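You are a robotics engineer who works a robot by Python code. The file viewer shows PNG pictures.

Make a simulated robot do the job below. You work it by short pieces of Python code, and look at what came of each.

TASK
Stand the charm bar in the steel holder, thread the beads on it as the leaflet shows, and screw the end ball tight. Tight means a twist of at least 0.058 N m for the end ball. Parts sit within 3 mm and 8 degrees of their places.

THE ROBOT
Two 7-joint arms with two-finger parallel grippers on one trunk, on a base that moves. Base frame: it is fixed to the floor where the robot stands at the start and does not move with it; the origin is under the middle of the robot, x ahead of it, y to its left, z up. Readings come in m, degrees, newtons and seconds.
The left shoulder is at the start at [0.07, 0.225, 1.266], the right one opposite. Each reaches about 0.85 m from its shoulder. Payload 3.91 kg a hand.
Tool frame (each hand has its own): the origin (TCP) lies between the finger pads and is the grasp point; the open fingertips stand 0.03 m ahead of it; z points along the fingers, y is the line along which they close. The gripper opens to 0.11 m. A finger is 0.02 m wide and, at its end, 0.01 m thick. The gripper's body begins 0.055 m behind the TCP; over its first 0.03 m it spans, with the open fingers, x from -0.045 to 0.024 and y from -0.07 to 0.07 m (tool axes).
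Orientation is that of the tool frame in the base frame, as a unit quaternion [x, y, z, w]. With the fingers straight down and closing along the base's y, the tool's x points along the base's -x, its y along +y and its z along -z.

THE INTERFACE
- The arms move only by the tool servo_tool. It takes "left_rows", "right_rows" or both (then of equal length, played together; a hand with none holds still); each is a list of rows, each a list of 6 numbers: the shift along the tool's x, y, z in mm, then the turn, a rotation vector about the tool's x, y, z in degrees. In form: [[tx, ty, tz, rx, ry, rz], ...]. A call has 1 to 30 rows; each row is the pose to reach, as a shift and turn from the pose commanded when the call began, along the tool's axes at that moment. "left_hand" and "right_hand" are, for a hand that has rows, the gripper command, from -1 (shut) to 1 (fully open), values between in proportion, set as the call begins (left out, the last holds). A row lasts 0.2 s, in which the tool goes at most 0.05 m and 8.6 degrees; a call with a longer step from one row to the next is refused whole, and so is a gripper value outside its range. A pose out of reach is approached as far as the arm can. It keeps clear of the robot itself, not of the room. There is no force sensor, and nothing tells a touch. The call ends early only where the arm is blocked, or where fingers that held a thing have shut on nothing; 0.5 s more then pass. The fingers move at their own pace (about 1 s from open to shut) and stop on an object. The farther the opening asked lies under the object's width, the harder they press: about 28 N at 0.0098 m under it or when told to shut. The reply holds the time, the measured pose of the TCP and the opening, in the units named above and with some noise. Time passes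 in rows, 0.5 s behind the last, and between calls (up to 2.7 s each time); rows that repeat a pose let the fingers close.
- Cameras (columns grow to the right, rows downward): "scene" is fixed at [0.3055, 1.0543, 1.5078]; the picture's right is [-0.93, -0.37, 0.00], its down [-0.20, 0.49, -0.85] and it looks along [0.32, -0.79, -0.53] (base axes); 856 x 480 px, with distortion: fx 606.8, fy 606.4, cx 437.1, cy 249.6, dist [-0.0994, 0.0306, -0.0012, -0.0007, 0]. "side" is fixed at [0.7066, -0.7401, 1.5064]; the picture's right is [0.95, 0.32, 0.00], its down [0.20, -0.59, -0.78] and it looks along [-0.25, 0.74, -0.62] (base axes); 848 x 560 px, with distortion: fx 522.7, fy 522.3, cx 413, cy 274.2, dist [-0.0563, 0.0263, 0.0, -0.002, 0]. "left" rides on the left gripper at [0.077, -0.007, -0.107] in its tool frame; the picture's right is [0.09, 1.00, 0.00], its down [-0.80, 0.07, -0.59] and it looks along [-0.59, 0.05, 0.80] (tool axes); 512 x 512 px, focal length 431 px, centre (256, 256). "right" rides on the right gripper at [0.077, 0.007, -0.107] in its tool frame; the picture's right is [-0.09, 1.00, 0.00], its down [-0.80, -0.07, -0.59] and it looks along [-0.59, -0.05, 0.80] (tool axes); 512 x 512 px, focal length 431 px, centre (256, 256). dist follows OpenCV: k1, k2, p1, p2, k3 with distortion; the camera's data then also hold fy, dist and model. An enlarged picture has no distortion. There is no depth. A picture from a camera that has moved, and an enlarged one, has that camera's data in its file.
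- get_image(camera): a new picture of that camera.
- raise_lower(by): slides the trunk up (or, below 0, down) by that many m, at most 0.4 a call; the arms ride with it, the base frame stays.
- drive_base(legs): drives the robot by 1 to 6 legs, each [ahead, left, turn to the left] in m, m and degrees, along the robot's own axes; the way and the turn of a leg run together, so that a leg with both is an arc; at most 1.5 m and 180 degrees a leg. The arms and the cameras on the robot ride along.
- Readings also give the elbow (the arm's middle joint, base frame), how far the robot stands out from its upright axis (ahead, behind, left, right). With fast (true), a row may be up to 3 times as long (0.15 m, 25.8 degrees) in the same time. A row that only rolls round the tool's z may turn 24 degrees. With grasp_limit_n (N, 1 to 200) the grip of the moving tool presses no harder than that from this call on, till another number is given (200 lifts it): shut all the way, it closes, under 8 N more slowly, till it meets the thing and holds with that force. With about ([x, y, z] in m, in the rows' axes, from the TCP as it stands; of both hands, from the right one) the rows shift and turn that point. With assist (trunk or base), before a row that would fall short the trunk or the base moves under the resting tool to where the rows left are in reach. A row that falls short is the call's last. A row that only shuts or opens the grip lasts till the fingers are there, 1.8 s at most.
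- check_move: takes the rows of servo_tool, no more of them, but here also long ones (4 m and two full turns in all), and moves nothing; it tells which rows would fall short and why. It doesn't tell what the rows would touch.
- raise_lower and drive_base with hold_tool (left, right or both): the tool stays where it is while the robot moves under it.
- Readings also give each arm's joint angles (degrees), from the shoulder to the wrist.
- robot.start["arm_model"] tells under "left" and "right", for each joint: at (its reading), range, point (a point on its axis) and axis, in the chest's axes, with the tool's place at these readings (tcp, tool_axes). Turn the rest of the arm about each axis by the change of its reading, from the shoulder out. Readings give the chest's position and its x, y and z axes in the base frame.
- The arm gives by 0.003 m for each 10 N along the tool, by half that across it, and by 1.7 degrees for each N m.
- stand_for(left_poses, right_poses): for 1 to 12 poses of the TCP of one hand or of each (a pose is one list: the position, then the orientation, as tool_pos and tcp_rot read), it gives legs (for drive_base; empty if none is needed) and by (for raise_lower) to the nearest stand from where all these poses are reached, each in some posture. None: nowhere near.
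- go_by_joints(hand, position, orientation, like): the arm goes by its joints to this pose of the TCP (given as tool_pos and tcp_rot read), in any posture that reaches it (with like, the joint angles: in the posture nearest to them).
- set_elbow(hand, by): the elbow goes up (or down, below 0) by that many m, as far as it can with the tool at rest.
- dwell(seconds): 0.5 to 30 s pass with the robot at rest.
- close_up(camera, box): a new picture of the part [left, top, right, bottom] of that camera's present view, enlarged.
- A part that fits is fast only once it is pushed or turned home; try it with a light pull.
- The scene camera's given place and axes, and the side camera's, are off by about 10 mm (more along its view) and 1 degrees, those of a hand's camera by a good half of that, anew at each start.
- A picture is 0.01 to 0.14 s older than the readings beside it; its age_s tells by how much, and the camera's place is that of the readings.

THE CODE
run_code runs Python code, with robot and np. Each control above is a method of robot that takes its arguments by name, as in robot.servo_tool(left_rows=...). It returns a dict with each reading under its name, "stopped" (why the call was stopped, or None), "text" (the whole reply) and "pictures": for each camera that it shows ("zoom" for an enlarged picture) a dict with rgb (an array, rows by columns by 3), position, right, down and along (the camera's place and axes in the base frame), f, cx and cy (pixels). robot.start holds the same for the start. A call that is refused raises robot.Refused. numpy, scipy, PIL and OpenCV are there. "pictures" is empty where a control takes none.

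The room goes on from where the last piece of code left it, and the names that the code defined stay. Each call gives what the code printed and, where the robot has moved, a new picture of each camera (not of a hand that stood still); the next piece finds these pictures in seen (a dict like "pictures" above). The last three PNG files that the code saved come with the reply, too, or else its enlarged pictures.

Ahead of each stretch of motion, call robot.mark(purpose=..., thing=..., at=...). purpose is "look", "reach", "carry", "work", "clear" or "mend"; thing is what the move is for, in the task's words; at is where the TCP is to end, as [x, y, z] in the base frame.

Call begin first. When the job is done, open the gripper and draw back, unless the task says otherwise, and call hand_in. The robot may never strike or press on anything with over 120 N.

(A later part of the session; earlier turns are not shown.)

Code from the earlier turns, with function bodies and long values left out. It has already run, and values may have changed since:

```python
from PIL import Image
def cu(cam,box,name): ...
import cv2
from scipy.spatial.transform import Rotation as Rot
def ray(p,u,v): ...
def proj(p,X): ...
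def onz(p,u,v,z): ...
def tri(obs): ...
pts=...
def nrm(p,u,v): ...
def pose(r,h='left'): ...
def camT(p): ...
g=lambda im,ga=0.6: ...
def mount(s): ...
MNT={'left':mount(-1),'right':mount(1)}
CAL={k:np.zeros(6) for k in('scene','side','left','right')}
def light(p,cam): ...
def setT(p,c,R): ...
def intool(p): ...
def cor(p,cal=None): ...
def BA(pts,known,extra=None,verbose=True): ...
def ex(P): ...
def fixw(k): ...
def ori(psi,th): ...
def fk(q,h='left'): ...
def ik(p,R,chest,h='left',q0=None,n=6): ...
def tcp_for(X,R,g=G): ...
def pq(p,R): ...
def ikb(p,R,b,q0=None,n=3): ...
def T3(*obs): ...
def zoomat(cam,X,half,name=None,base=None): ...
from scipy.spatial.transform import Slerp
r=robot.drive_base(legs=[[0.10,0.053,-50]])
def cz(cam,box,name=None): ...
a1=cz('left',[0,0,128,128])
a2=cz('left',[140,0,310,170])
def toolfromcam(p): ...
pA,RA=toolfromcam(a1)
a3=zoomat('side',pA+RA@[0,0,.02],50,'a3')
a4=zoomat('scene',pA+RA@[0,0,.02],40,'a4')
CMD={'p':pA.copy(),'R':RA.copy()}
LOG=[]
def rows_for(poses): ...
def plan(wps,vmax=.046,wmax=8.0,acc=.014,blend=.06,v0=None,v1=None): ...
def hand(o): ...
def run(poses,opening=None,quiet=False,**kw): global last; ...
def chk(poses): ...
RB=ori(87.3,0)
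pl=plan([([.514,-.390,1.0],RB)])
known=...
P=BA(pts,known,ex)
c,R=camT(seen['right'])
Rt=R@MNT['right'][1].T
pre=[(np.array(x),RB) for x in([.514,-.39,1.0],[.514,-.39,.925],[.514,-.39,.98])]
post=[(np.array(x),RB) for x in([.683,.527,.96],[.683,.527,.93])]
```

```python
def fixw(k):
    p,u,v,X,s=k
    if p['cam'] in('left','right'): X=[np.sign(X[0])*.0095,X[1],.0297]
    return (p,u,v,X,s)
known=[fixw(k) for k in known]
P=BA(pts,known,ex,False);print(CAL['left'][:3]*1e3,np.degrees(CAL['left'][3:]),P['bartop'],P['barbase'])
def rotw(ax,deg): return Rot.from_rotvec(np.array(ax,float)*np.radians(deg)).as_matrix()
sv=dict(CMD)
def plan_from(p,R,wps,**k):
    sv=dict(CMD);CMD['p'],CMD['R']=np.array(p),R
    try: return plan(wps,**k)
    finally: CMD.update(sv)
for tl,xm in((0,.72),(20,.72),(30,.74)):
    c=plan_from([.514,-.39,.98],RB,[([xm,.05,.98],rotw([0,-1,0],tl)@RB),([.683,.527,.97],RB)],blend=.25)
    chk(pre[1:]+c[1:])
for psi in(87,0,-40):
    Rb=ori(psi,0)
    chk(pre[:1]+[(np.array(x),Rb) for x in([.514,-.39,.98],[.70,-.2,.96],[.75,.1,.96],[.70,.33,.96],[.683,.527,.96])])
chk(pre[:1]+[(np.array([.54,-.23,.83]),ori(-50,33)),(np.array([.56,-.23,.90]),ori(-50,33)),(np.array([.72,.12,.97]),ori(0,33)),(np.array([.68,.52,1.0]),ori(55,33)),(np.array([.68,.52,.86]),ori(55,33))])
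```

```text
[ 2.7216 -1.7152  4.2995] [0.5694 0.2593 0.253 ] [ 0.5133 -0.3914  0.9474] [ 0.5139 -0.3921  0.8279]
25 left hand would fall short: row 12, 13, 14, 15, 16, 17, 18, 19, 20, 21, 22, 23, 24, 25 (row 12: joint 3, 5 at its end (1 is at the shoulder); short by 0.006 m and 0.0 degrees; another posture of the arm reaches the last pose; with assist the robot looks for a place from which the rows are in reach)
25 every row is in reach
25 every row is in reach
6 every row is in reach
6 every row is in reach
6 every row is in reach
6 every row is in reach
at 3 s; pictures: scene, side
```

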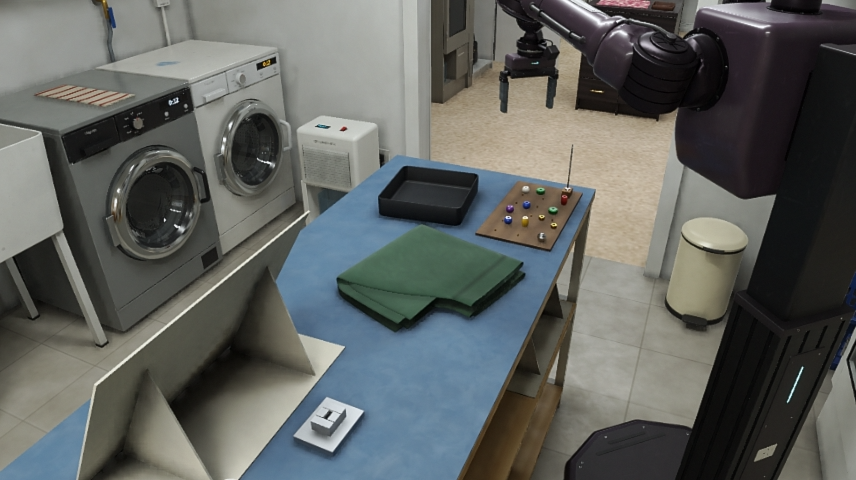

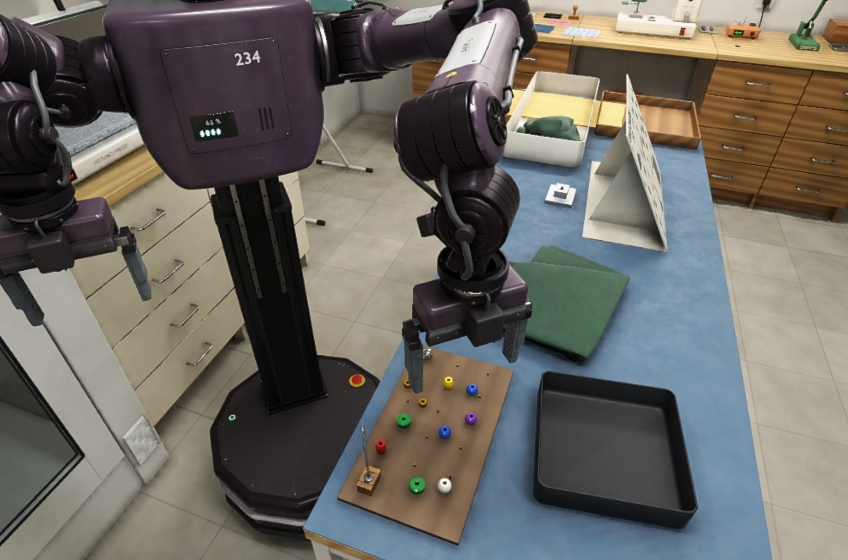

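```python
CMD['p']=np.array([.6270,-.3415,1.0688]);CMD['R']=ori(130.05,0)
robot.mark(purpose='reach',thing='charm bar',at=[0.5135,-0.3914,0.922])
r=run(plan([([.5135,-.3914,1.005],RB),([.5135,-.3914,.922],RB)],blend=.03,v1=.008),opening=.026)
b1=cz('left',[128,60,384,316],'b1')
b2=zoomat('side',[.5135,-.3914,.88],55,'b2');b3=zoomat('scene',[.5135,-.3914,.89],40,'b3')
```

```text
t 6.8 n 12 stop None cmd [ 0.5135 -0.3914  0.922 ] err [-0.7  1.5  0.4] camerr [-1.5  0.4  0.2] rot [0.19 0.02 0.27] open 0.0262 q [98.4, 6.8, -122.2, 67.9, -63.6, 19.0, 110.7] chest z 1.2664
at 7 s; pictures: scene, left, side, b1.png, b2.png, b3.png
```

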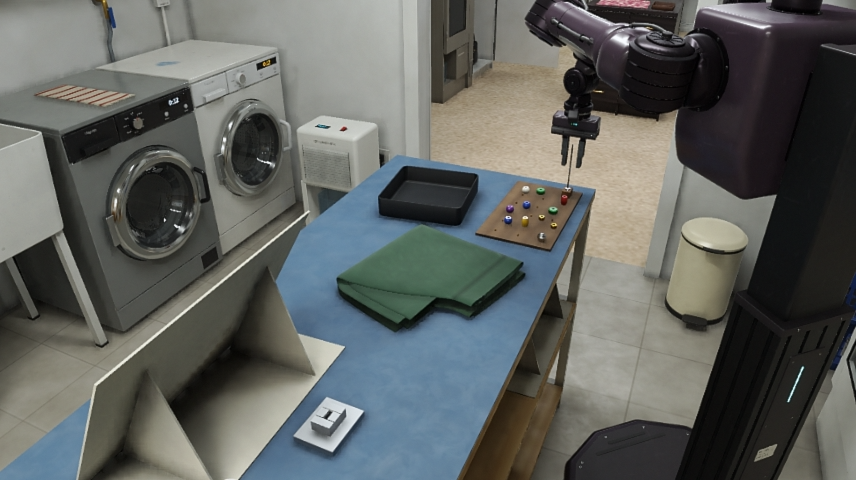

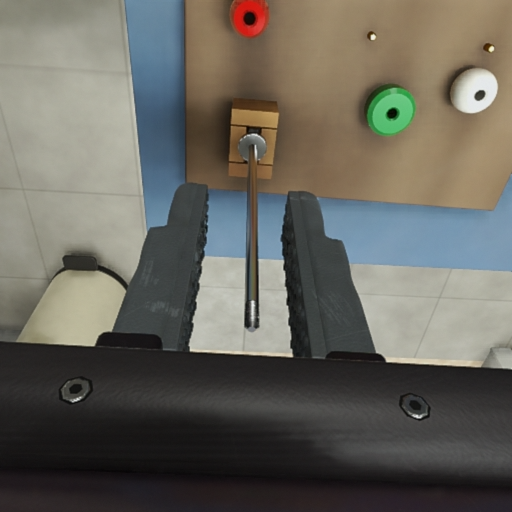

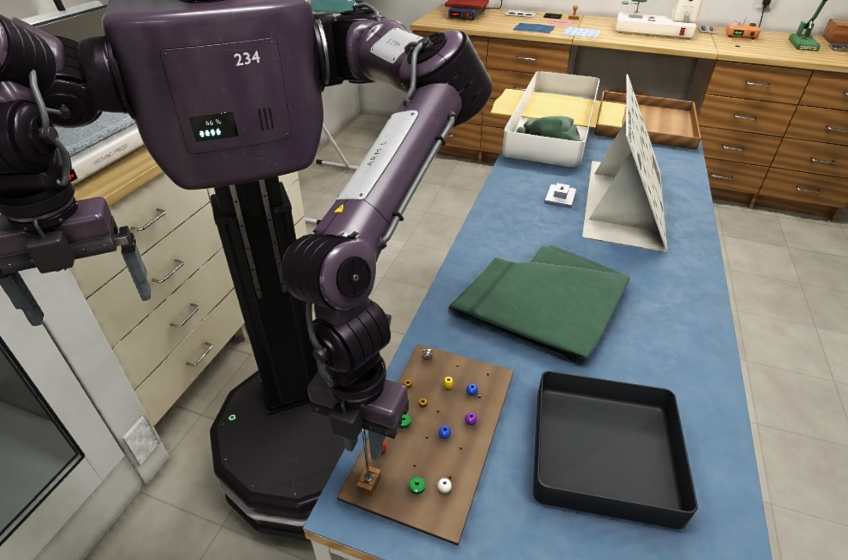

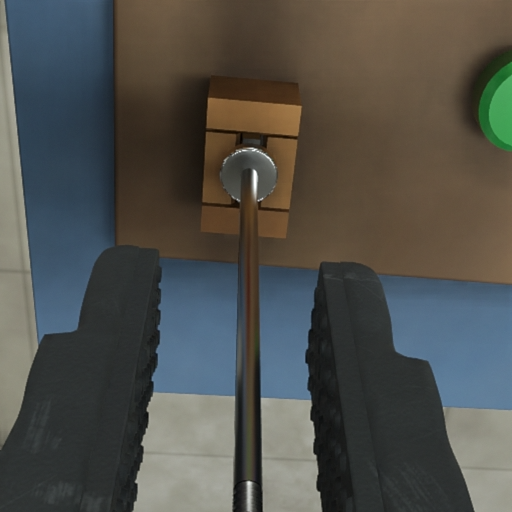

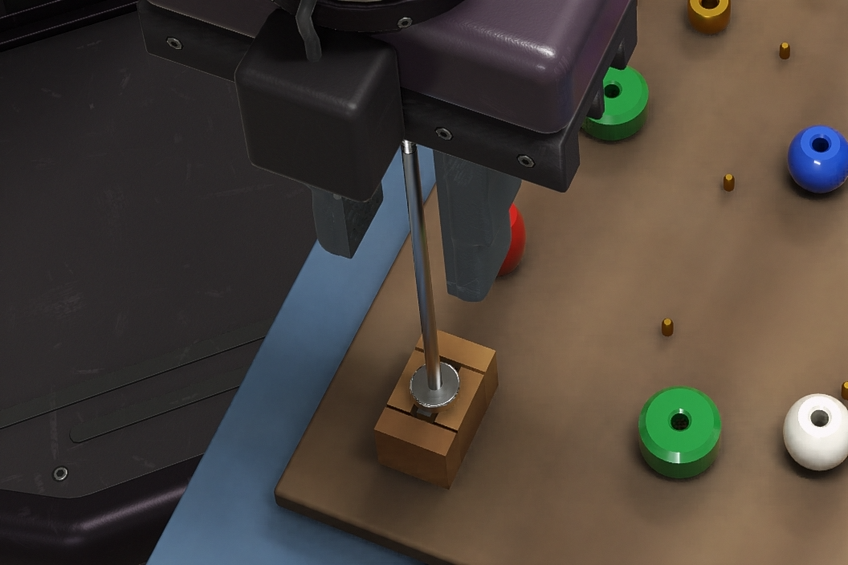

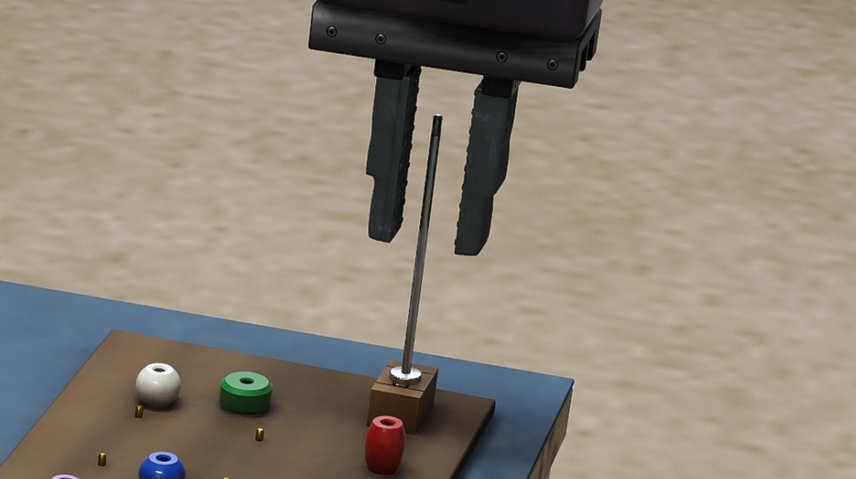

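```python
def toolpt(p,u,v,axis=0,val=0.):
    o,d=ray(cor(intool(p)),u,v);return o+d*(val-o[axis])/d[axis]
print(toolpt(b1,248.5,175)*1e3,toolpt(b1,248,490)*1e3)
print('pads',toolpt(b1,159,250,0,.0095)*1e3,toolpt(b1,320.5,263,0,.0095)*1e3)
b4=cz('left',[342,20,512,220]);b5=cz('left',[170,0,340,170])
Image.fromarray(np.hstack([b4['rgb'],b5['rgb']])).save('b.png')
for k in('green2','white','c2'):print(k,proj(cor(b4),P[k]))
for k in('red','barbase'):print(k,proj(cor(b5),P[k])+[512,0])
```

```text
[ 0.      2.1185 89.5874] [  0.       2.1389 -18.408 ]
pads [  9.5    -13.7344  29.4277] [ 9.5    13.6684 29.1123]
green2 [204.5158 236.3917]
white [431.8264 189.5548]
c2 [463.3965 484.5342]
red [747.9469  45.5795]
barbase [758.1662 441.213 ]
at 7 s; pictures: b.png
```

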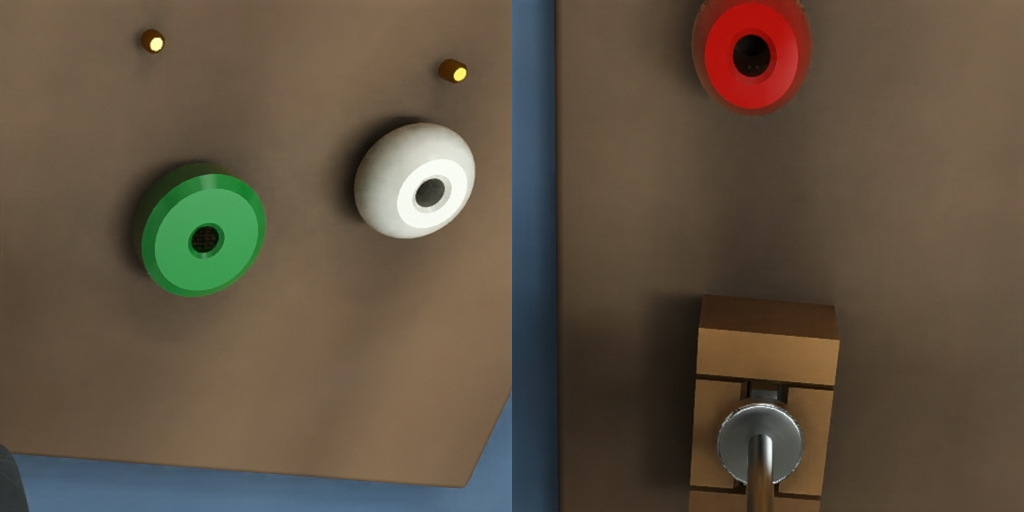

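```python
pts['green2'].append((b4,205.5,240,3));pts['white'].append((b4,430,193,3));pts['c2'].append((b4,465,486,3));pts['red'].append((b5,752-512,55,3));pts['barbase'].append((b5,760.5-512,445,3))
robot.mark(purpose='reach',thing='charm bar',at=[0.5155,-0.3927,0.922])
p=CMD['p']+RB@[-.0012,.0021,0]
run([(p,RB)])
run([(p,RB)],opening=0)
b6=cz('left',[128,80,384,336],'b6')
print(toolpt(b6,240,135)*1e3)
```

```text
t 7.3 n 1 stop None cmd [ 0.5155 -0.3927  0.922 ] err [0.1 0.7 1.4] camerr [-1.1  1.3  1.6] rot [ 0.18 -0.06  0.44] open 0.0262 q [98.4, 6.6, -122.3, 67.3, -63.7, 19.3, 110.3] chest z 1.2664
t 8.5 n 1 stop None cmd [ 0.5155 -0.3927  0.922 ] err [0.6 0.2 1.7] camerr [0.2 0.5 1.7] rot [ 0.32  0.01 -0.14] open 0.0033 q [98.4, 6.5, -122.5, 67.0, -63.7, 19.6, 109.7] chest z 1.2664
[ 0.      0.1406 89.1718]
at 9 s; pictures: scene, left, side, b6.png
```

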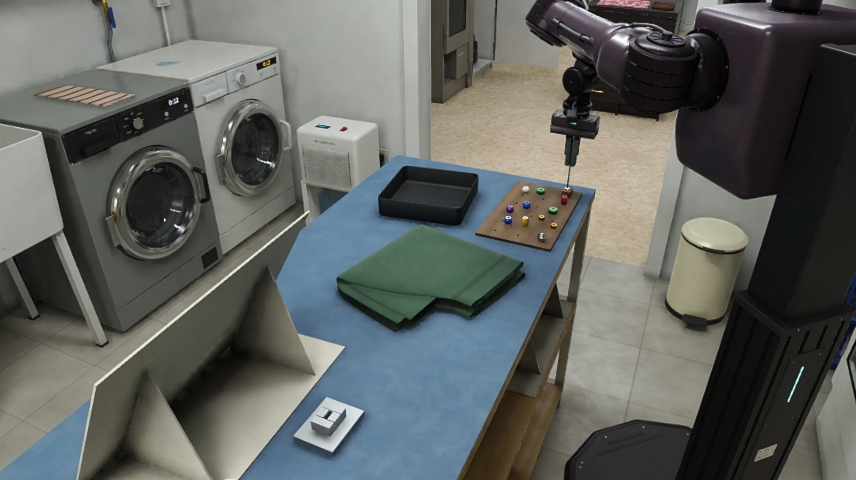

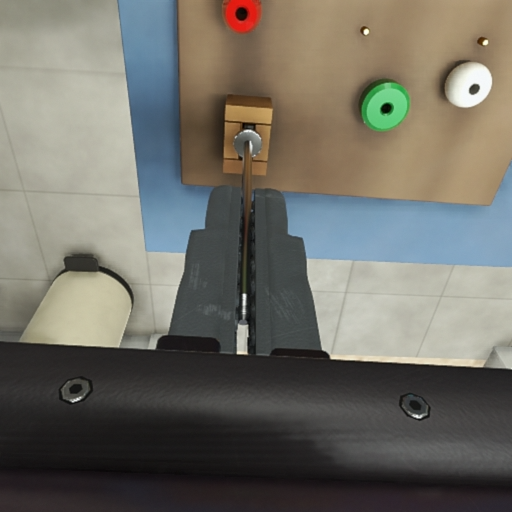

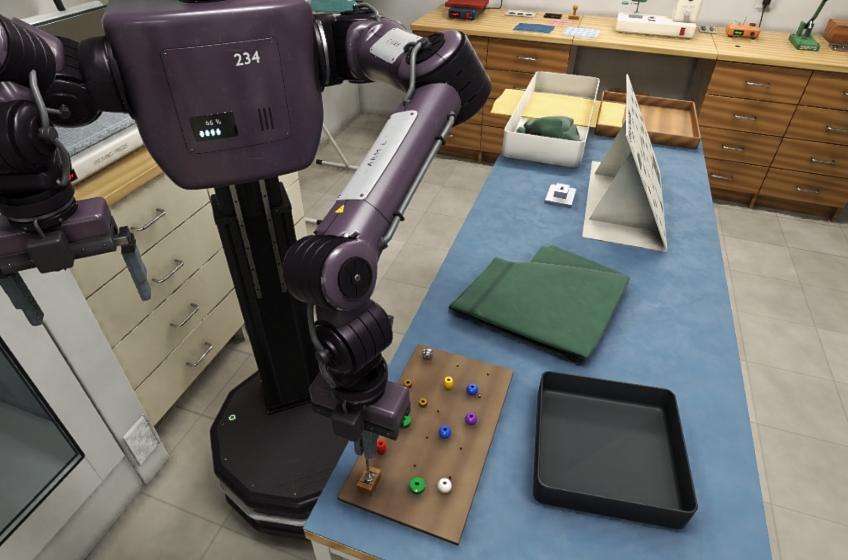

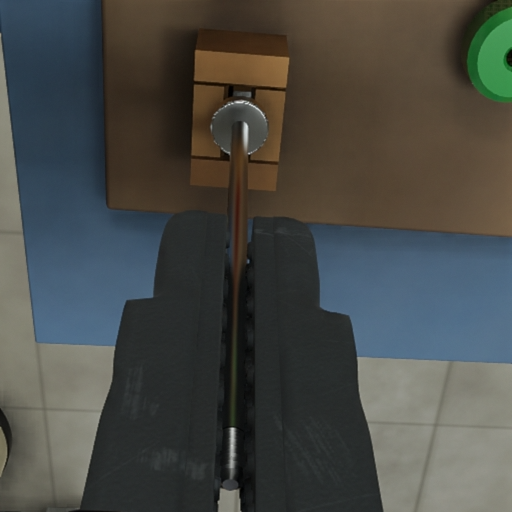

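```python
def ok(poses):
    t=robot.check_move(left_rows=rows_for(poses))['text']
    if 'every row is in reach' not in t: print(t);return False
    return True
p0=CMD['p'].copy()
pl=plan([(p0+[0,0,.06],RB),([.72,.05,.975],rotw([0,-1,0],22)@RB),([.6838,.5245,.975],RB),([.6838,.5245,.955],RB)],blend=[.028,.25,.015],v0=.006,vmax=.048)
print(len(pl),[ (q[0]-p0).round(3) for q in pl[:7]],[q[0] for q in pl[-5:]])
robot.mark(purpose='carry',thing='charm bar',at=[0.6838,0.5245,0.927])
if ok(pl):
    run(pl)
    c1=cz('left',[184,60,312,188],'c1')
    c2=zoomat('scene',P['hold']+[0,0,.015],40,'c2');c3=zoomat('side',P['hold']+[0,0,.015],30,'c3')
```

```text
27 [array([0.   , 0.   , 0.003]), array([0.   , 0.   , 0.013]), array([0.   , 0.   , 0.028]), array([0.002, 0.003, 0.048]), array([0.011, 0.024, 0.06 ]), array([0.025, 0.054, 0.059]), array([0.041, 0.09 , 0.059])] [array([0.691 , 0.4305, 0.975 ]), array([0.6874, 0.4768, 0.975 ]), array([0.6848, 0.5116, 0.9749]), array([0.6838, 0.5245, 0.9623]), array([0.6838, 0.5245, 0.955 ])]
t 15.0 n 27 stop None cmd [0.6838 0.5245 0.955 ] err [-0.2  1.6  0.3] camerr [-2.4  1.1  0.7] rot [ 0.04 -0.04  0.38] open 0.0002 q [71.7, 121.0, -107.2, 54.6, -67.0, 26.3, -14.9] chest z 1.2668
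at 15 s; pictures: scene, left, side, c1.png, c2.png, c3.png
```

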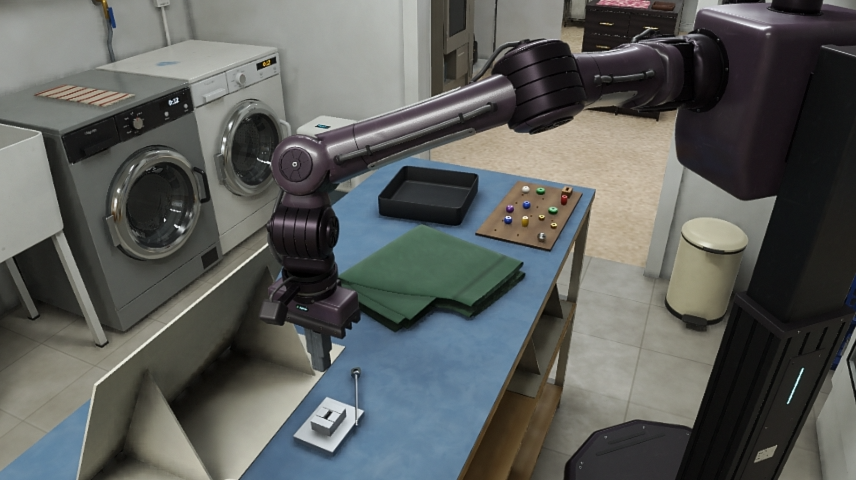

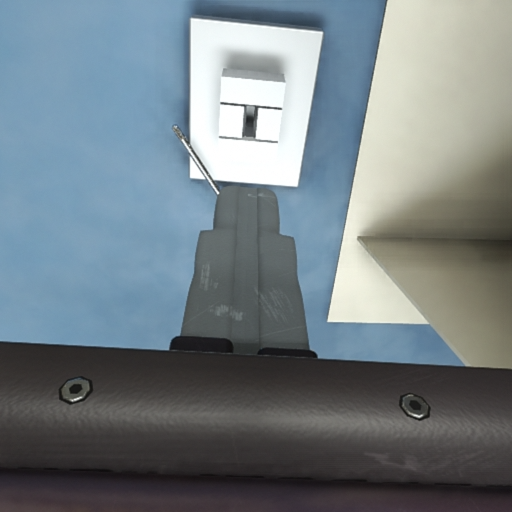

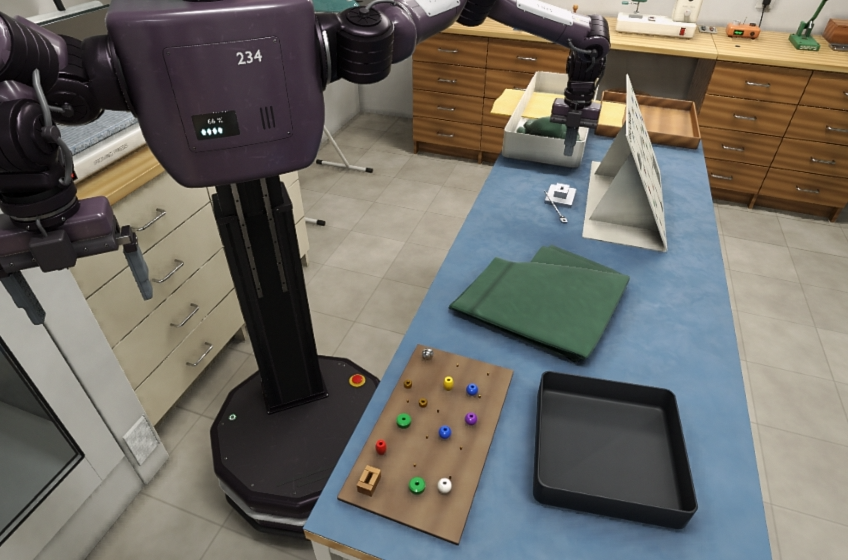

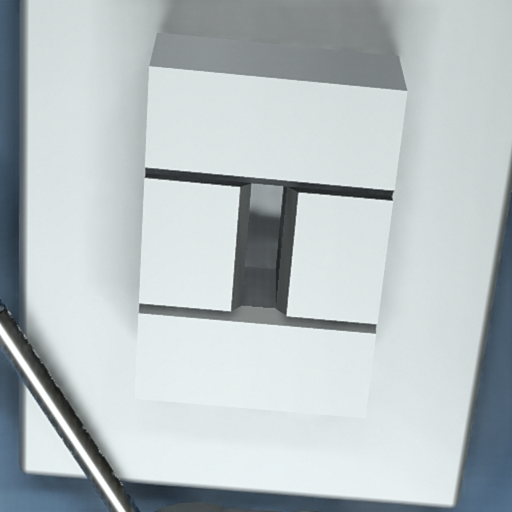

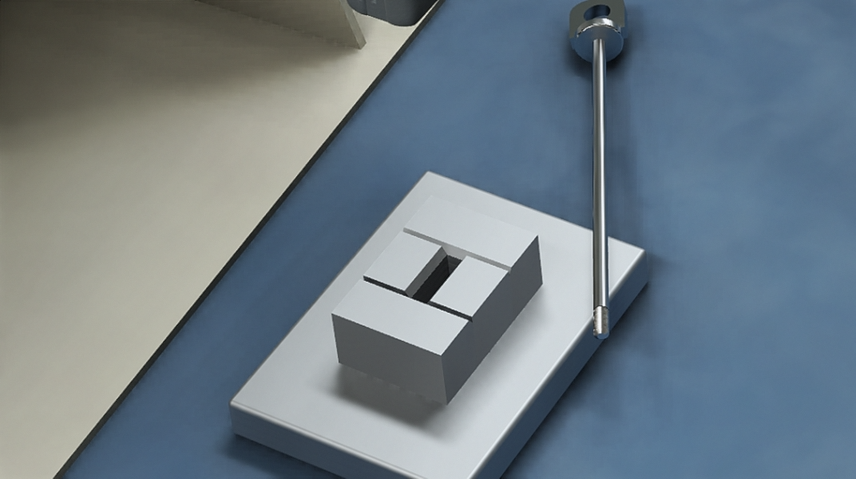

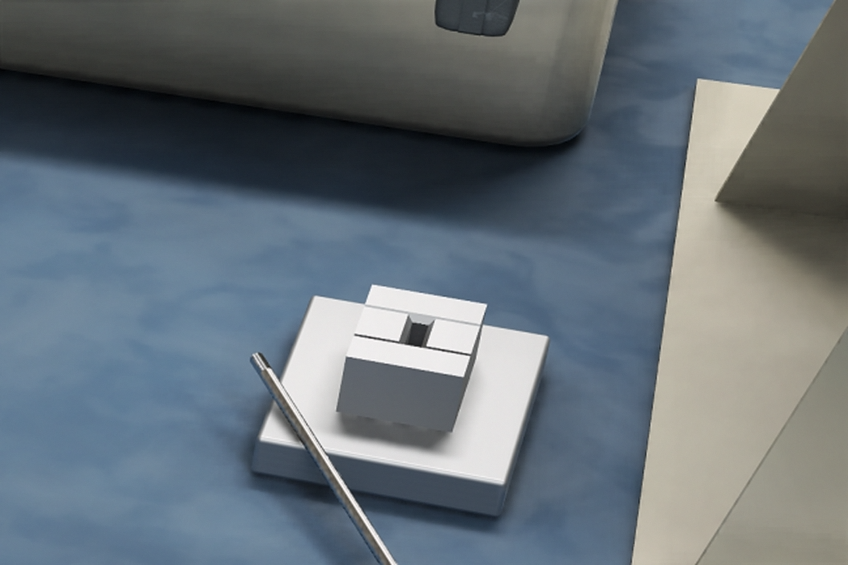

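```python
print(last['text'])
for k in('hb1','hb2','hb3','hold'):print(k,proj(cor(c2),P[k]),proj(cor(c3),P[k]),proj(cor(c1),P[k]))
print('tip',T3((c2,601,336),(c3,256,354)))
d1=zoomat('scene',[.69,.42,.81],38,'d1');d2=zoomat('side',[.675,.45,.81],30,'d2');d3=zoomat('scene',[.67,.47,.81],50,'d3')
```

```text
t: 15.0
left_tool_pos: [0.6836, 0.5261, 0.9553]
left_tcp_rot: [0.721, 0.693, 0.001, 0.001]
left_opening: 0.0002
left_joint angles: [71.7, 121.0, -107.2, 54.6, -67.0, 26.3, -14.9]
left_elbow: [0.4441, 0.3728, 1.3052]
right_tool_pos: [0.1904, -0.429, 1.1188]
right_tcp_rot: [0.422, 0.907, 0.0, 0.0]
right_opening: 0.11
right_joint angles: [-24.7, 136.9, 37.5, 127.5, -63.7, 33.7, 161.1]
right_elbow: [-0.0977, -0.4045, 1.4653]
left joints allow a turn about the tool's z of: [260.0, -200.0]
trunk travel left (down, up): [-0.761, 0.179]
robot x, y, heading: [0.1084, 0.0064, -49.8]
stands out: [0.434, 0.265, 0.845, 0.496]
chest position: [0.1112, 0.0054, 1.2668]
chest axes: [[0.6444, -0.7647, -0.0012], [0.7647, 0.6444, -0.0016], [0.002, 0.0001, 1.0]]
hb1 [647.46   251.0269] [258.244  439.3145] [ 31.8165 480.1519]
hb2 [428.3229 172.0192] [504.0754 483.3638] [464.1378 515.0656]
hb3 [230.8144 403.8077] [547.8255 336.107 ] [ 570.9634 -100.7135]
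hold [436.3617 278.8919] [415.8165 328.2484] [273.5291 251.1432]
tip (array([0.6413, 0.5168, 0.818 ]), [0.0001, 0.0001])
at 15 s; pictures: d1.png, d2.png, d3.png
```

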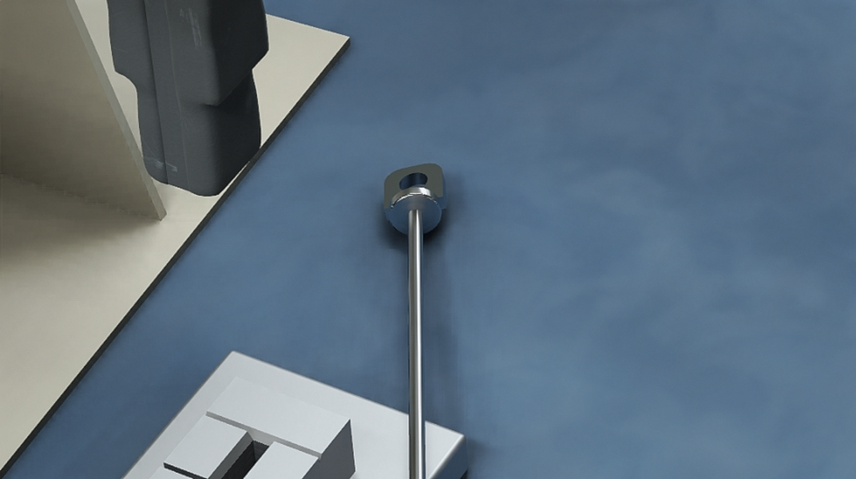

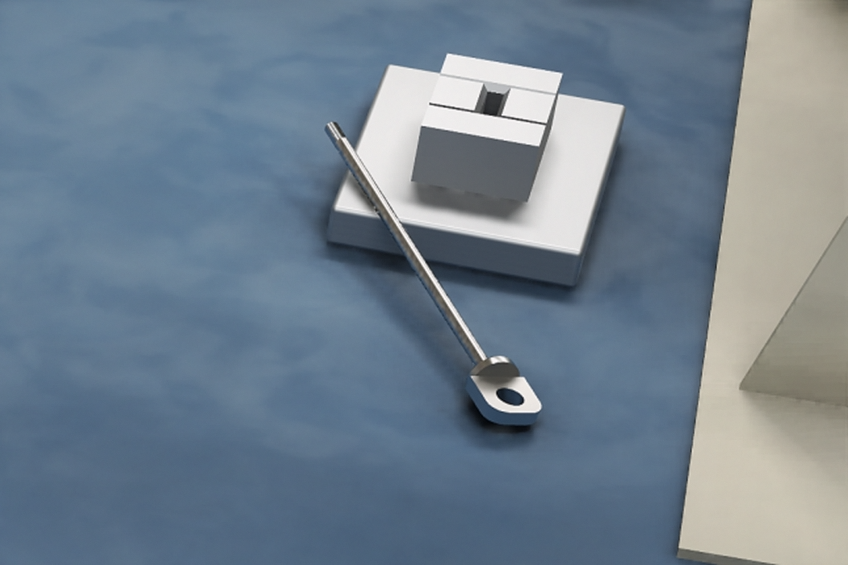

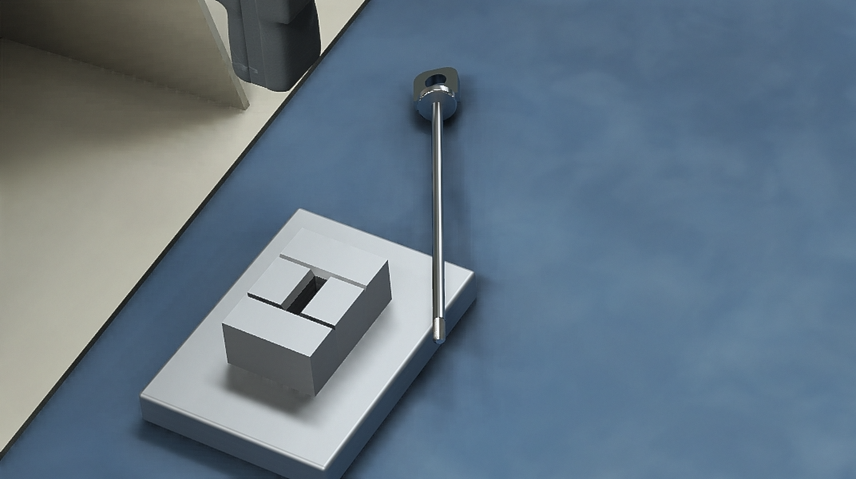

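```python
pts['hb1'].append((c1,25,470,4));pts['hb2'].append((c1,455,504,4));pts['hold']=[(c2,436,278.5),(c3,416,329),(c1,264,251,3)]
P=BA(pts,known,ex,False);print(P['hold'],P['hb1'],P['hb2'],P['red'],P['gold1'],CAL['left'][:3]*1e3,np.degrees(CAL['left'][3:]))
def crop(p,u,v,h,k,gam=1):
    M=np.array([[k,0,-(u-h)*k],[0,k,-(v-h)*k]],float)
    return g(cv2.warpAffine(p['rgb'],M,(2*h*k,2*h*k),flags=cv2.INTER_CUBIC),gam)
Image.fromarray(np.hstack([crop(d1,415,200,50,6,.7),crop(d2,505,390,50,6)])).save('e.png')
print('tip',T3((c2,601,336),(d2,329,125)),'eye',T3((d1,413,180),(d2,510,396)))
```

```text
[0.6825 0.5246 0.8286] [0.6463 0.4809 0.8102] [0.7147 0.4779 0.8102] [ 0.5108 -0.338   0.8295] [ 0.5073 -0.206   0.8169] [ 2.6966 -2.2351  3.8301] [0.3704 0.2788 0.1787]
tip (array([0.6399, 0.5165, 0.8168]), [0.0005, 0.0005]) eye (array([0.7043, 0.4019, 0.8074]), [0.0003, 0.0003])
at 15 s; pictures: e.png
```

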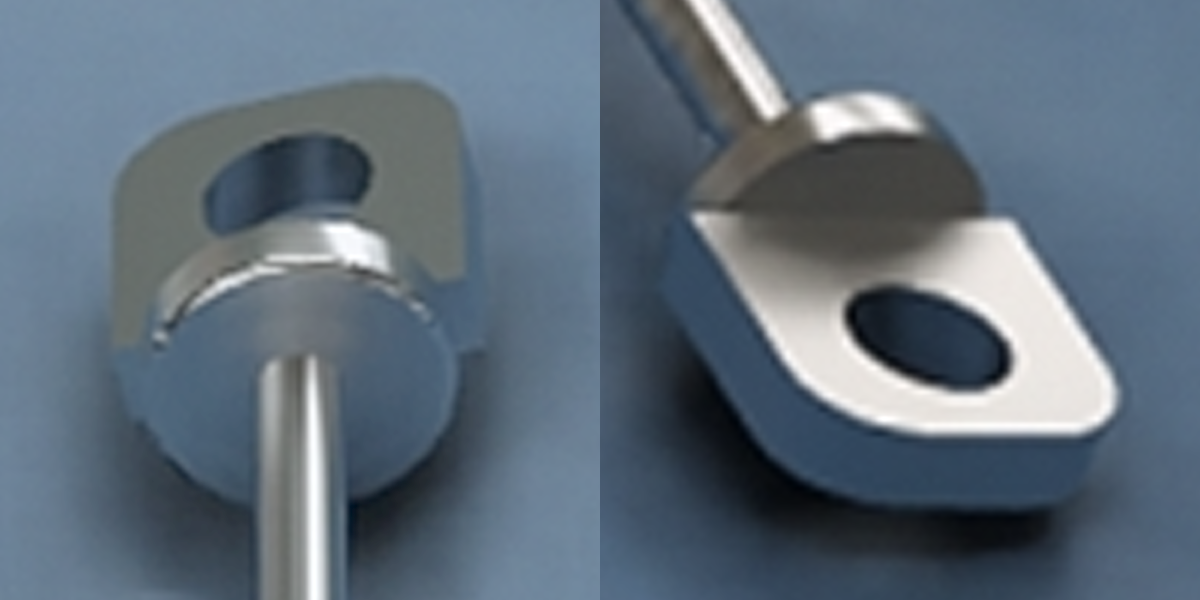

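```python
A_=lambda x,y:(d1,365+x/6,150+y/6);B_=lambda x,y:(d2,455+(x-600)/6,340+y/6)
e1=T3(A_(466,279),B_(692,213));e2=T3(A_(113,350),B_(1017,222));fl=T3(A_(303,380),B_(815,190))
print(e1,e2,fl)
tip=np.array([.6399,.5165,.8168]);w=e2[0]-e1[0];print(np.linalg.norm(w))
w/=np.linalg.norm(w);a=tip-(e1[0]+e2[0])/2;nn=np.cross(w,a);nn/=np.linalg.norm(nn);print(nn)
sh=(e1[0]+e2[0])/2-nn*.002
a=tip-sh;print('len',np.linalg.norm(a));a/=np.linalg.norm(a)
print('shoulder',sh,'axis',a,'az',np.degrees(np.arctan2(-a[1],-a[0])),'slope',np.degrees(np.arcsin(a[2])),'w',w,'w.a',w@a,'roll',np.degrees(np.arcsin(w[2])))
w=w-a*(w@a);w/=np.linalg.norm(w)
B0=np.array([w,np.cross(a,w),a]).T
psiB=np.degrees(np.arctan2(-a[1],-a[0]))
BASE=[.1084,.0064,-49.8,1.2668];qn=np.array(last['left_joint angles'])
for name,Rg,gg in [('cam-up %d'%t,ori(psiB,t),np.array([-.005,0,.026])) for t in(25,35,45,52)]+[('cam-down %d'%t,ori(psiB+180,-t),np.array([.005,0,.026])) for t in(25,35,45)]:
    X=sh+a*.04;pg=tcp_for(X,Rg,gg)
    q=qn.copy();q[6]=-150 if 'up' in name else 20
    print(name,pg,ikb(pg,Rg,BASE,q))
    for sg in(1,-1):
        w1_=sg*np.array([np.cos(np.radians(87.3)),np.sin(np.radians(87.3)),0]);B1=np.array([w1_,np.cross([0,0,1],w1_),[0,0,1]]).T
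        D=B1@B0.T;Rp=D@Rg;pp=P['hold']+D@(pg-sh)
        if Rp[0,2]>0: print('   place z',Rp[:,2],'turn',np.degrees(Rot.from_matrix(D).magnitude()).round(),pp,ikb(pp,Rp,BASE,q))
```

```text
(array([0.693 , 0.4061, 0.8091]), [0.0002, 0.0002]) (array([0.7068, 0.4138, 0.8067]), [0.0001, 0.0001]) (array([0.6979, 0.4128, 0.8072]), [0.0, 0.0])
0.01602447363876161
[0.1672 0.0117 0.9858]
len 0.12262499861917818
shoulder [0.6996 0.4099 0.8059] axis [-0.4866  0.8691  0.0887] az -60.753597801384416 slope 5.091274697977812 w [ 0.8631  0.4816 -0.1521] w.a -0.014985622424723967 roll -8.75064601677569
cam-up 25 [0.677  0.4503 0.8351] (array([  86.,  121., -141.,   61.,  -22.,   46., -140.]), 0.0)
   place z [ 0.8481 -0.1712 -0.5014] turn 144.0 [0.658  0.5296 0.8773] (array([ -48.,   54., -129.,    2.,   65.,  -65., -172.]), 35.3)
cam-up 35 [0.6748 0.4541 0.8336] (array([  97.,  124., -147.,   52.,  -23.,   57., -145.]), 0.0)
   place z [ 0.7499 -0.1513 -0.644 ] turn 144.0 [0.6599 0.5292 0.8815] (array([ -39.,   62., -147.,   15.,   72.,  -65., -172.]), 38.7)
cam-up 45 [0.6729 0.4576 0.8314] (array([ 112.,  126., -147.,   38.,  -44.,   64., -167.]), 7.7)
   place z [ 0.6289 -0.1269 -0.7671] turn 144.0 [0.6624 0.5287 0.8853] (array([ -38.,   67., -147.,   17.,   77.,  -52., -172.]), 38.9)
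cam-up 52 [0.6716 0.4599 0.8294] (array([ 113.,  128., -147.,   37.,  -40.,   68., -166.]), 18.3)
   place z [ 0.5326 -0.1075 -0.8395] turn 144.0 [0.6646 0.5283 0.8877] (array([ -36.,   70., -147.,   19.,   80.,  -41., -172.]), 36.9)
cam-down 25 [0.677  0.4503 0.8351] (array([ 101.,  126., -133.,   54.,  -50.,   38.,   17.]), 0.0)
   place z [ 0.8481 -0.1712 -0.5014] turn 144.0 [0.658  0.5296 0.8773] (array([  97.,  147., -147.,   64.,   24.,   36.,  -94.]), 0.0)
cam-down 35 [0.6748 0.4541 0.8336] (array([ 108.,  125., -141.,   43.,  -50.,   52.,   12.]), 0.0)
   place z [ 0.7499 -0.1513 -0.644 ] turn 144.0 [0.6599 0.5292 0.8815] (array([  88.,  143., -144.,   70.,   17.,   31.,  -92.]), 0.0)
cam-down 45 [0.6729 0.4576 0.8314] (array([ 112.,  126., -147.,   38.,  -44.,   64.,   12.]), 7.7)
   place z [ 0.6289 -0.1269 -0.7671] turn 144.0 [0.6624 0.5287 0.8853] (array([  80.,  138., -141.,   73.,    8.,   29.,  -90.]), 0.0)
at 15 s; pictures: none, as the robot has not moved
```

```python
Rg=ori(psiB+180,-30);gg=np.array([.003,0,.0245])
Xg=sh+a*.040;pg=tcp_for(Xg,Rg,gg)
print('pg',pg,'corners',[(pg+Rg@[sx*.01,0,.03]) for sx in(1,-1)],'bar z',Xg[2])
def Bup(sg=-1):
    w1_=sg*np.array([np.cos(np.radians(87.3)),np.sin(np.radians(87.3)),0]);return np.array([w1_,np.cross([0,0,1],w1_),[0,0,1]]).T
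D=Bup(-1)@B0.T;Rp=D@Rg;pp=P['hold']+D@(pg-sh);print(Rp,pp)
up=np.array([0,0,1.])
seq=[(pg+up*.06,Rg),(pg,Rg),(pg+up*.035,Rg),(np.array([.645,.46,.91]),ori(80,15)),(pp+up*.04,Rp),(pp,Rp)]
chk(seq)
```

```text
pg [0.6754 0.4531 0.8322] corners [array([0.6785, 0.4476, 0.8012]), array([0.687 , 0.4325, 0.8112])] bar z 0.809467641684159
[[ 0.5635 -0.1978  0.8021]
 [-0.1137 -0.9802 -0.1619]
 [ 0.8182  0.     -0.5749]] [0.6612 0.5289 0.8802]
6 every row is in reach
at 15 s; pictures: scene, side
```

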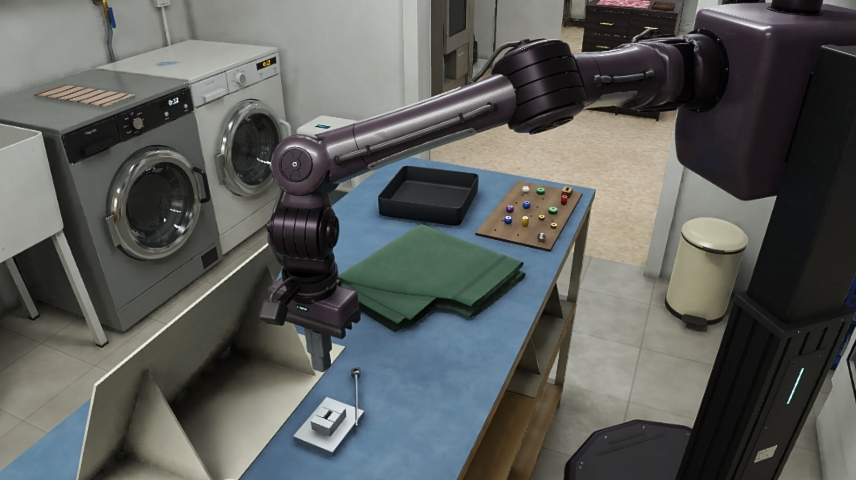

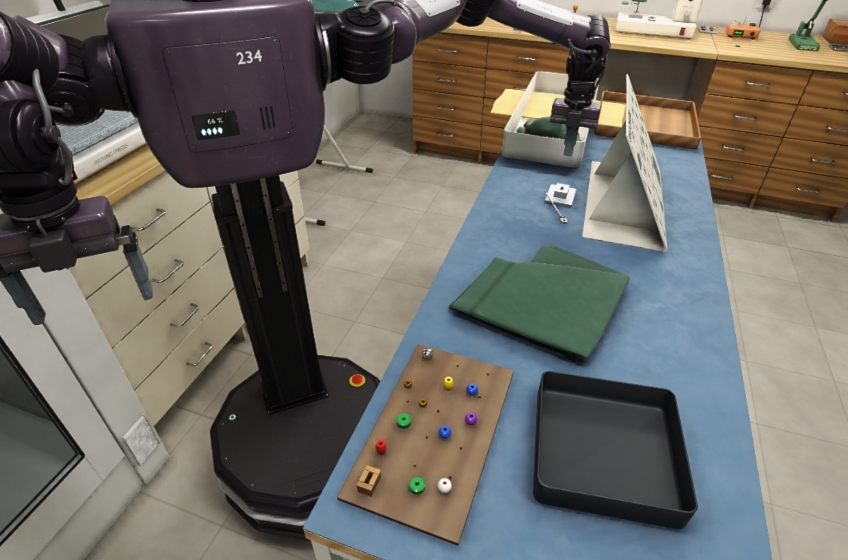

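```python
robot.mark(purpose='mend',thing='charm bar',at=[float(v) for v in pg])
pl=plan([(pg+up*.05,Rg),(pg+up*.012,Rg)],blend=.03,v1=.008)
if ok(pl):
    run(pl,opening=.022)
    e1=cz('left',[120,90,376,346],'e1');e2=zoomat('side',Xg,30,'e2');e3=zoomat('scene',Xg,40,'e3')
    print([proj(cor(e1),sh+a*s) for s in(.003,.04,.08)])
    pc,Rc=LOG[-1][4:]
    print([proj(cor(e2),pc+Rc@[sx*.0095,sy*.011,.03]) for sx in(1,-1) for sy in(1,-1)])
```

```text
t 17.7 n 11 stop None cmd [0.6754 0.4531 0.8442] err [-0.1  1.3  1. ] camerr [-2.1  1.3  1.4] rot [ 0.01 -0.02 -0.09] open 0.022 q [107.2, 127.3, -129.1, 46.2, -62.0, 39.2, 4.5] chest z 1.2668
[array([252.1698, 266.6617]), array([262.8775, 185.2158]), array([281.7195,  41.8968])]
[array([450.7753, 255.5695]), array([375.3256, 263.6439]), array([480.7407, 256.4617]), array([404.28  , 264.6538])]
at 18 s; pictures: scene, left, side, e1.png, e2.png, e3.png
```

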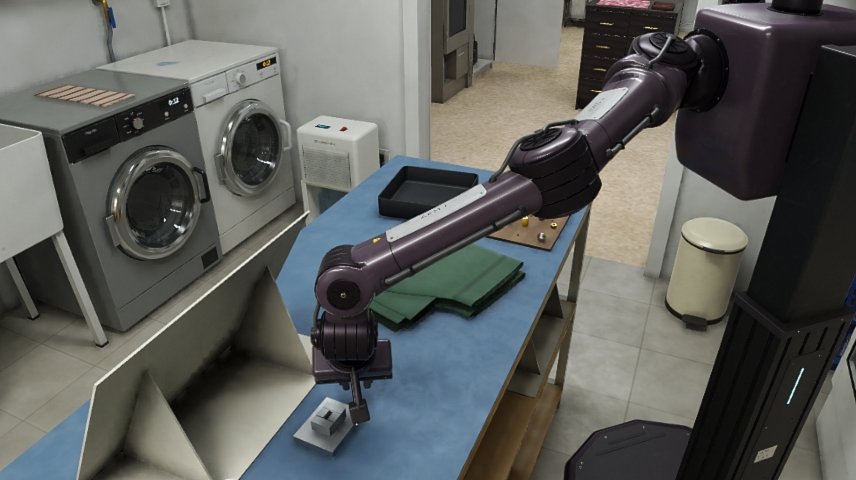

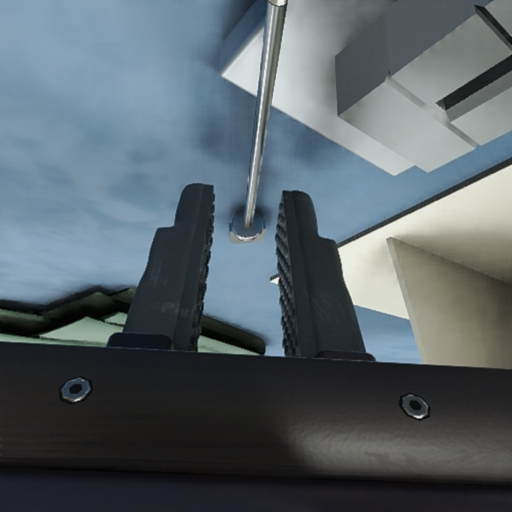

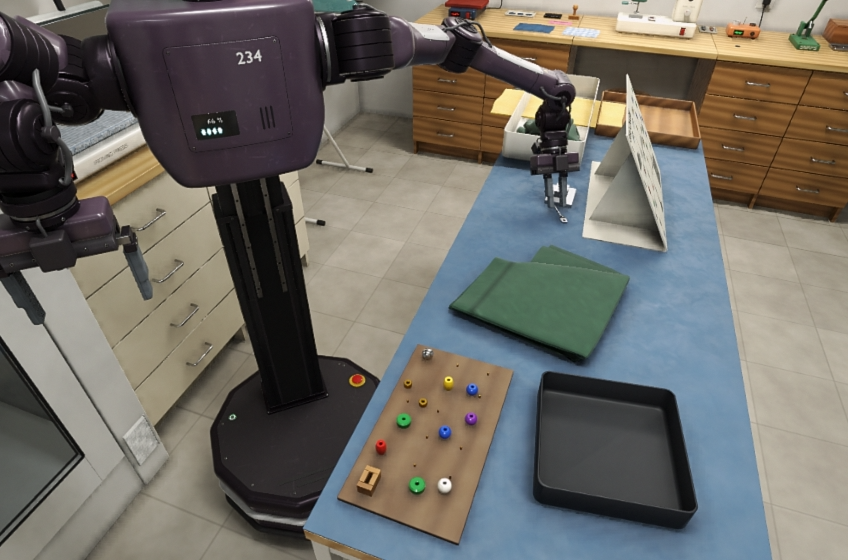

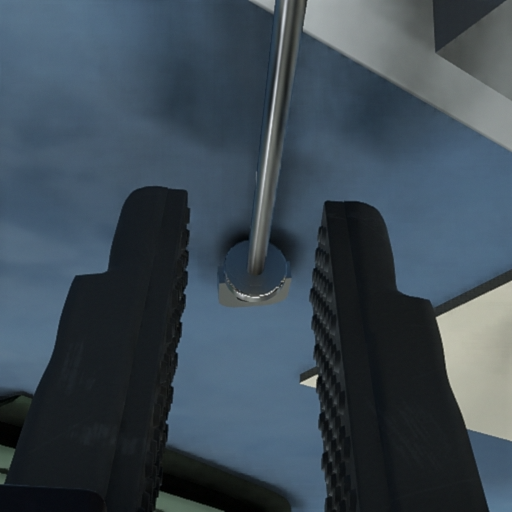

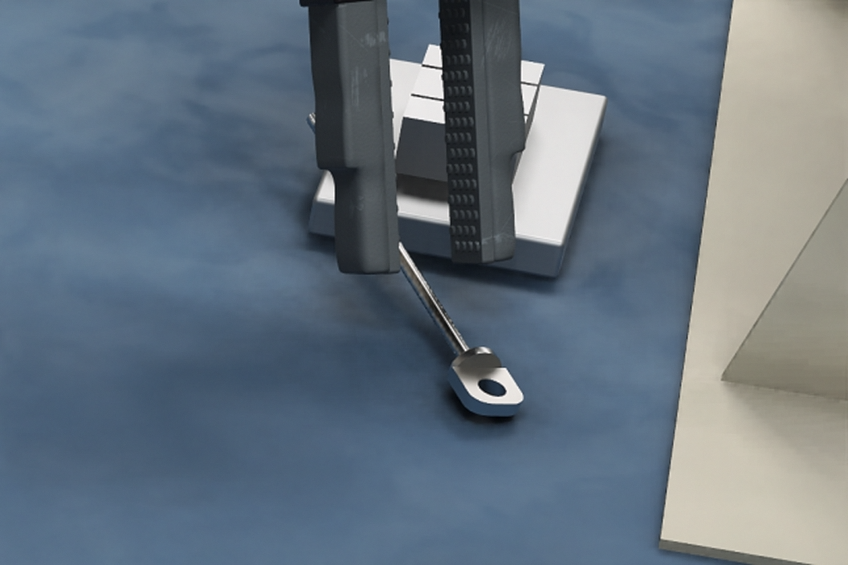

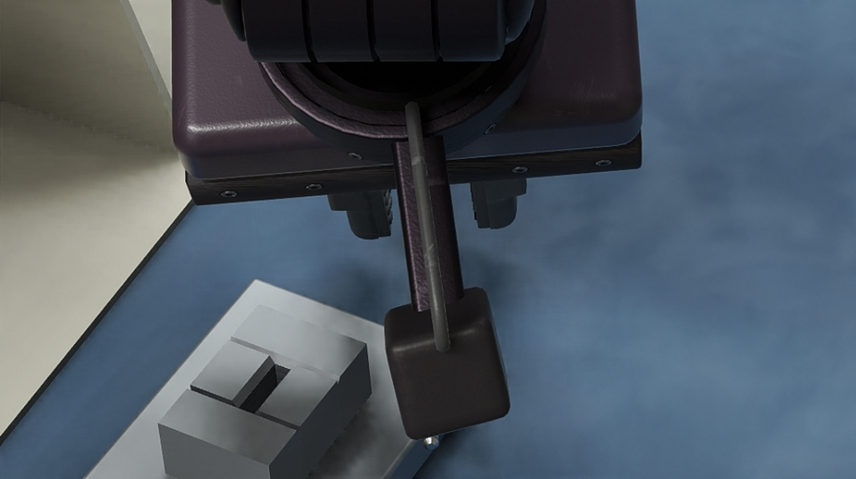

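```python
ys=[]
for s,(u,v) in zip((.003,.04,.08),((255.5,270),(267,185),(286.5,42))):
    Xt=Rc.T@(sh+a*s-pc);q=toolpt(e1,u,v,2,Xt[2]);ys.append(q[1]);print(Xt*1e3,q*1e3)
p=CMD['p']+Rg[:,1]*ys[1]-up*.0115
robot.mark(purpose='mend',thing='charm bar',at=[float(v) for v in p])
run(plan([(p,Rg)],acc=.006))
run([(p,Rg)],opening=0)
e4=cz('left',[120,70,376,326],'e4');e5=zoomat('side',Xg,30,'e5')
```

```text
[-22.4111   1.2796  58.4501] [-23.2062   2.0711  58.4501]
[ 7.8656  1.2198 37.1824] [ 7.97    1.9485 37.1824]
[40.5972  1.1551 14.1903] [40.6386  1.7968 14.1903]
t 18.7 n 3 stop None cmd [0.6771 0.4541 0.8327] err [-1.1  2.1  1.1] camerr [-1.6  1.8  1.2] rot [ 0.08  0.12 -0.16] open 0.022 q [109.7, 125.9, -133.0, 43.2, -60.6, 40.7, 4.2] chest z 1.2668
t 19.5 n 1 stop None cmd [0.6771 0.4541 0.8327] err [-0.7  1.6  1.2] camerr [-1.2  1.3  1.4] rot [ 0.06  0.21 -0.16] open 0.0025 q [109.8, 125.8, -133.1, 43.2, -60.7, 40.7, 4.3] chest z 1.2668
at 19 s; pictures: scene, left, side, e4.png, e5.png
```

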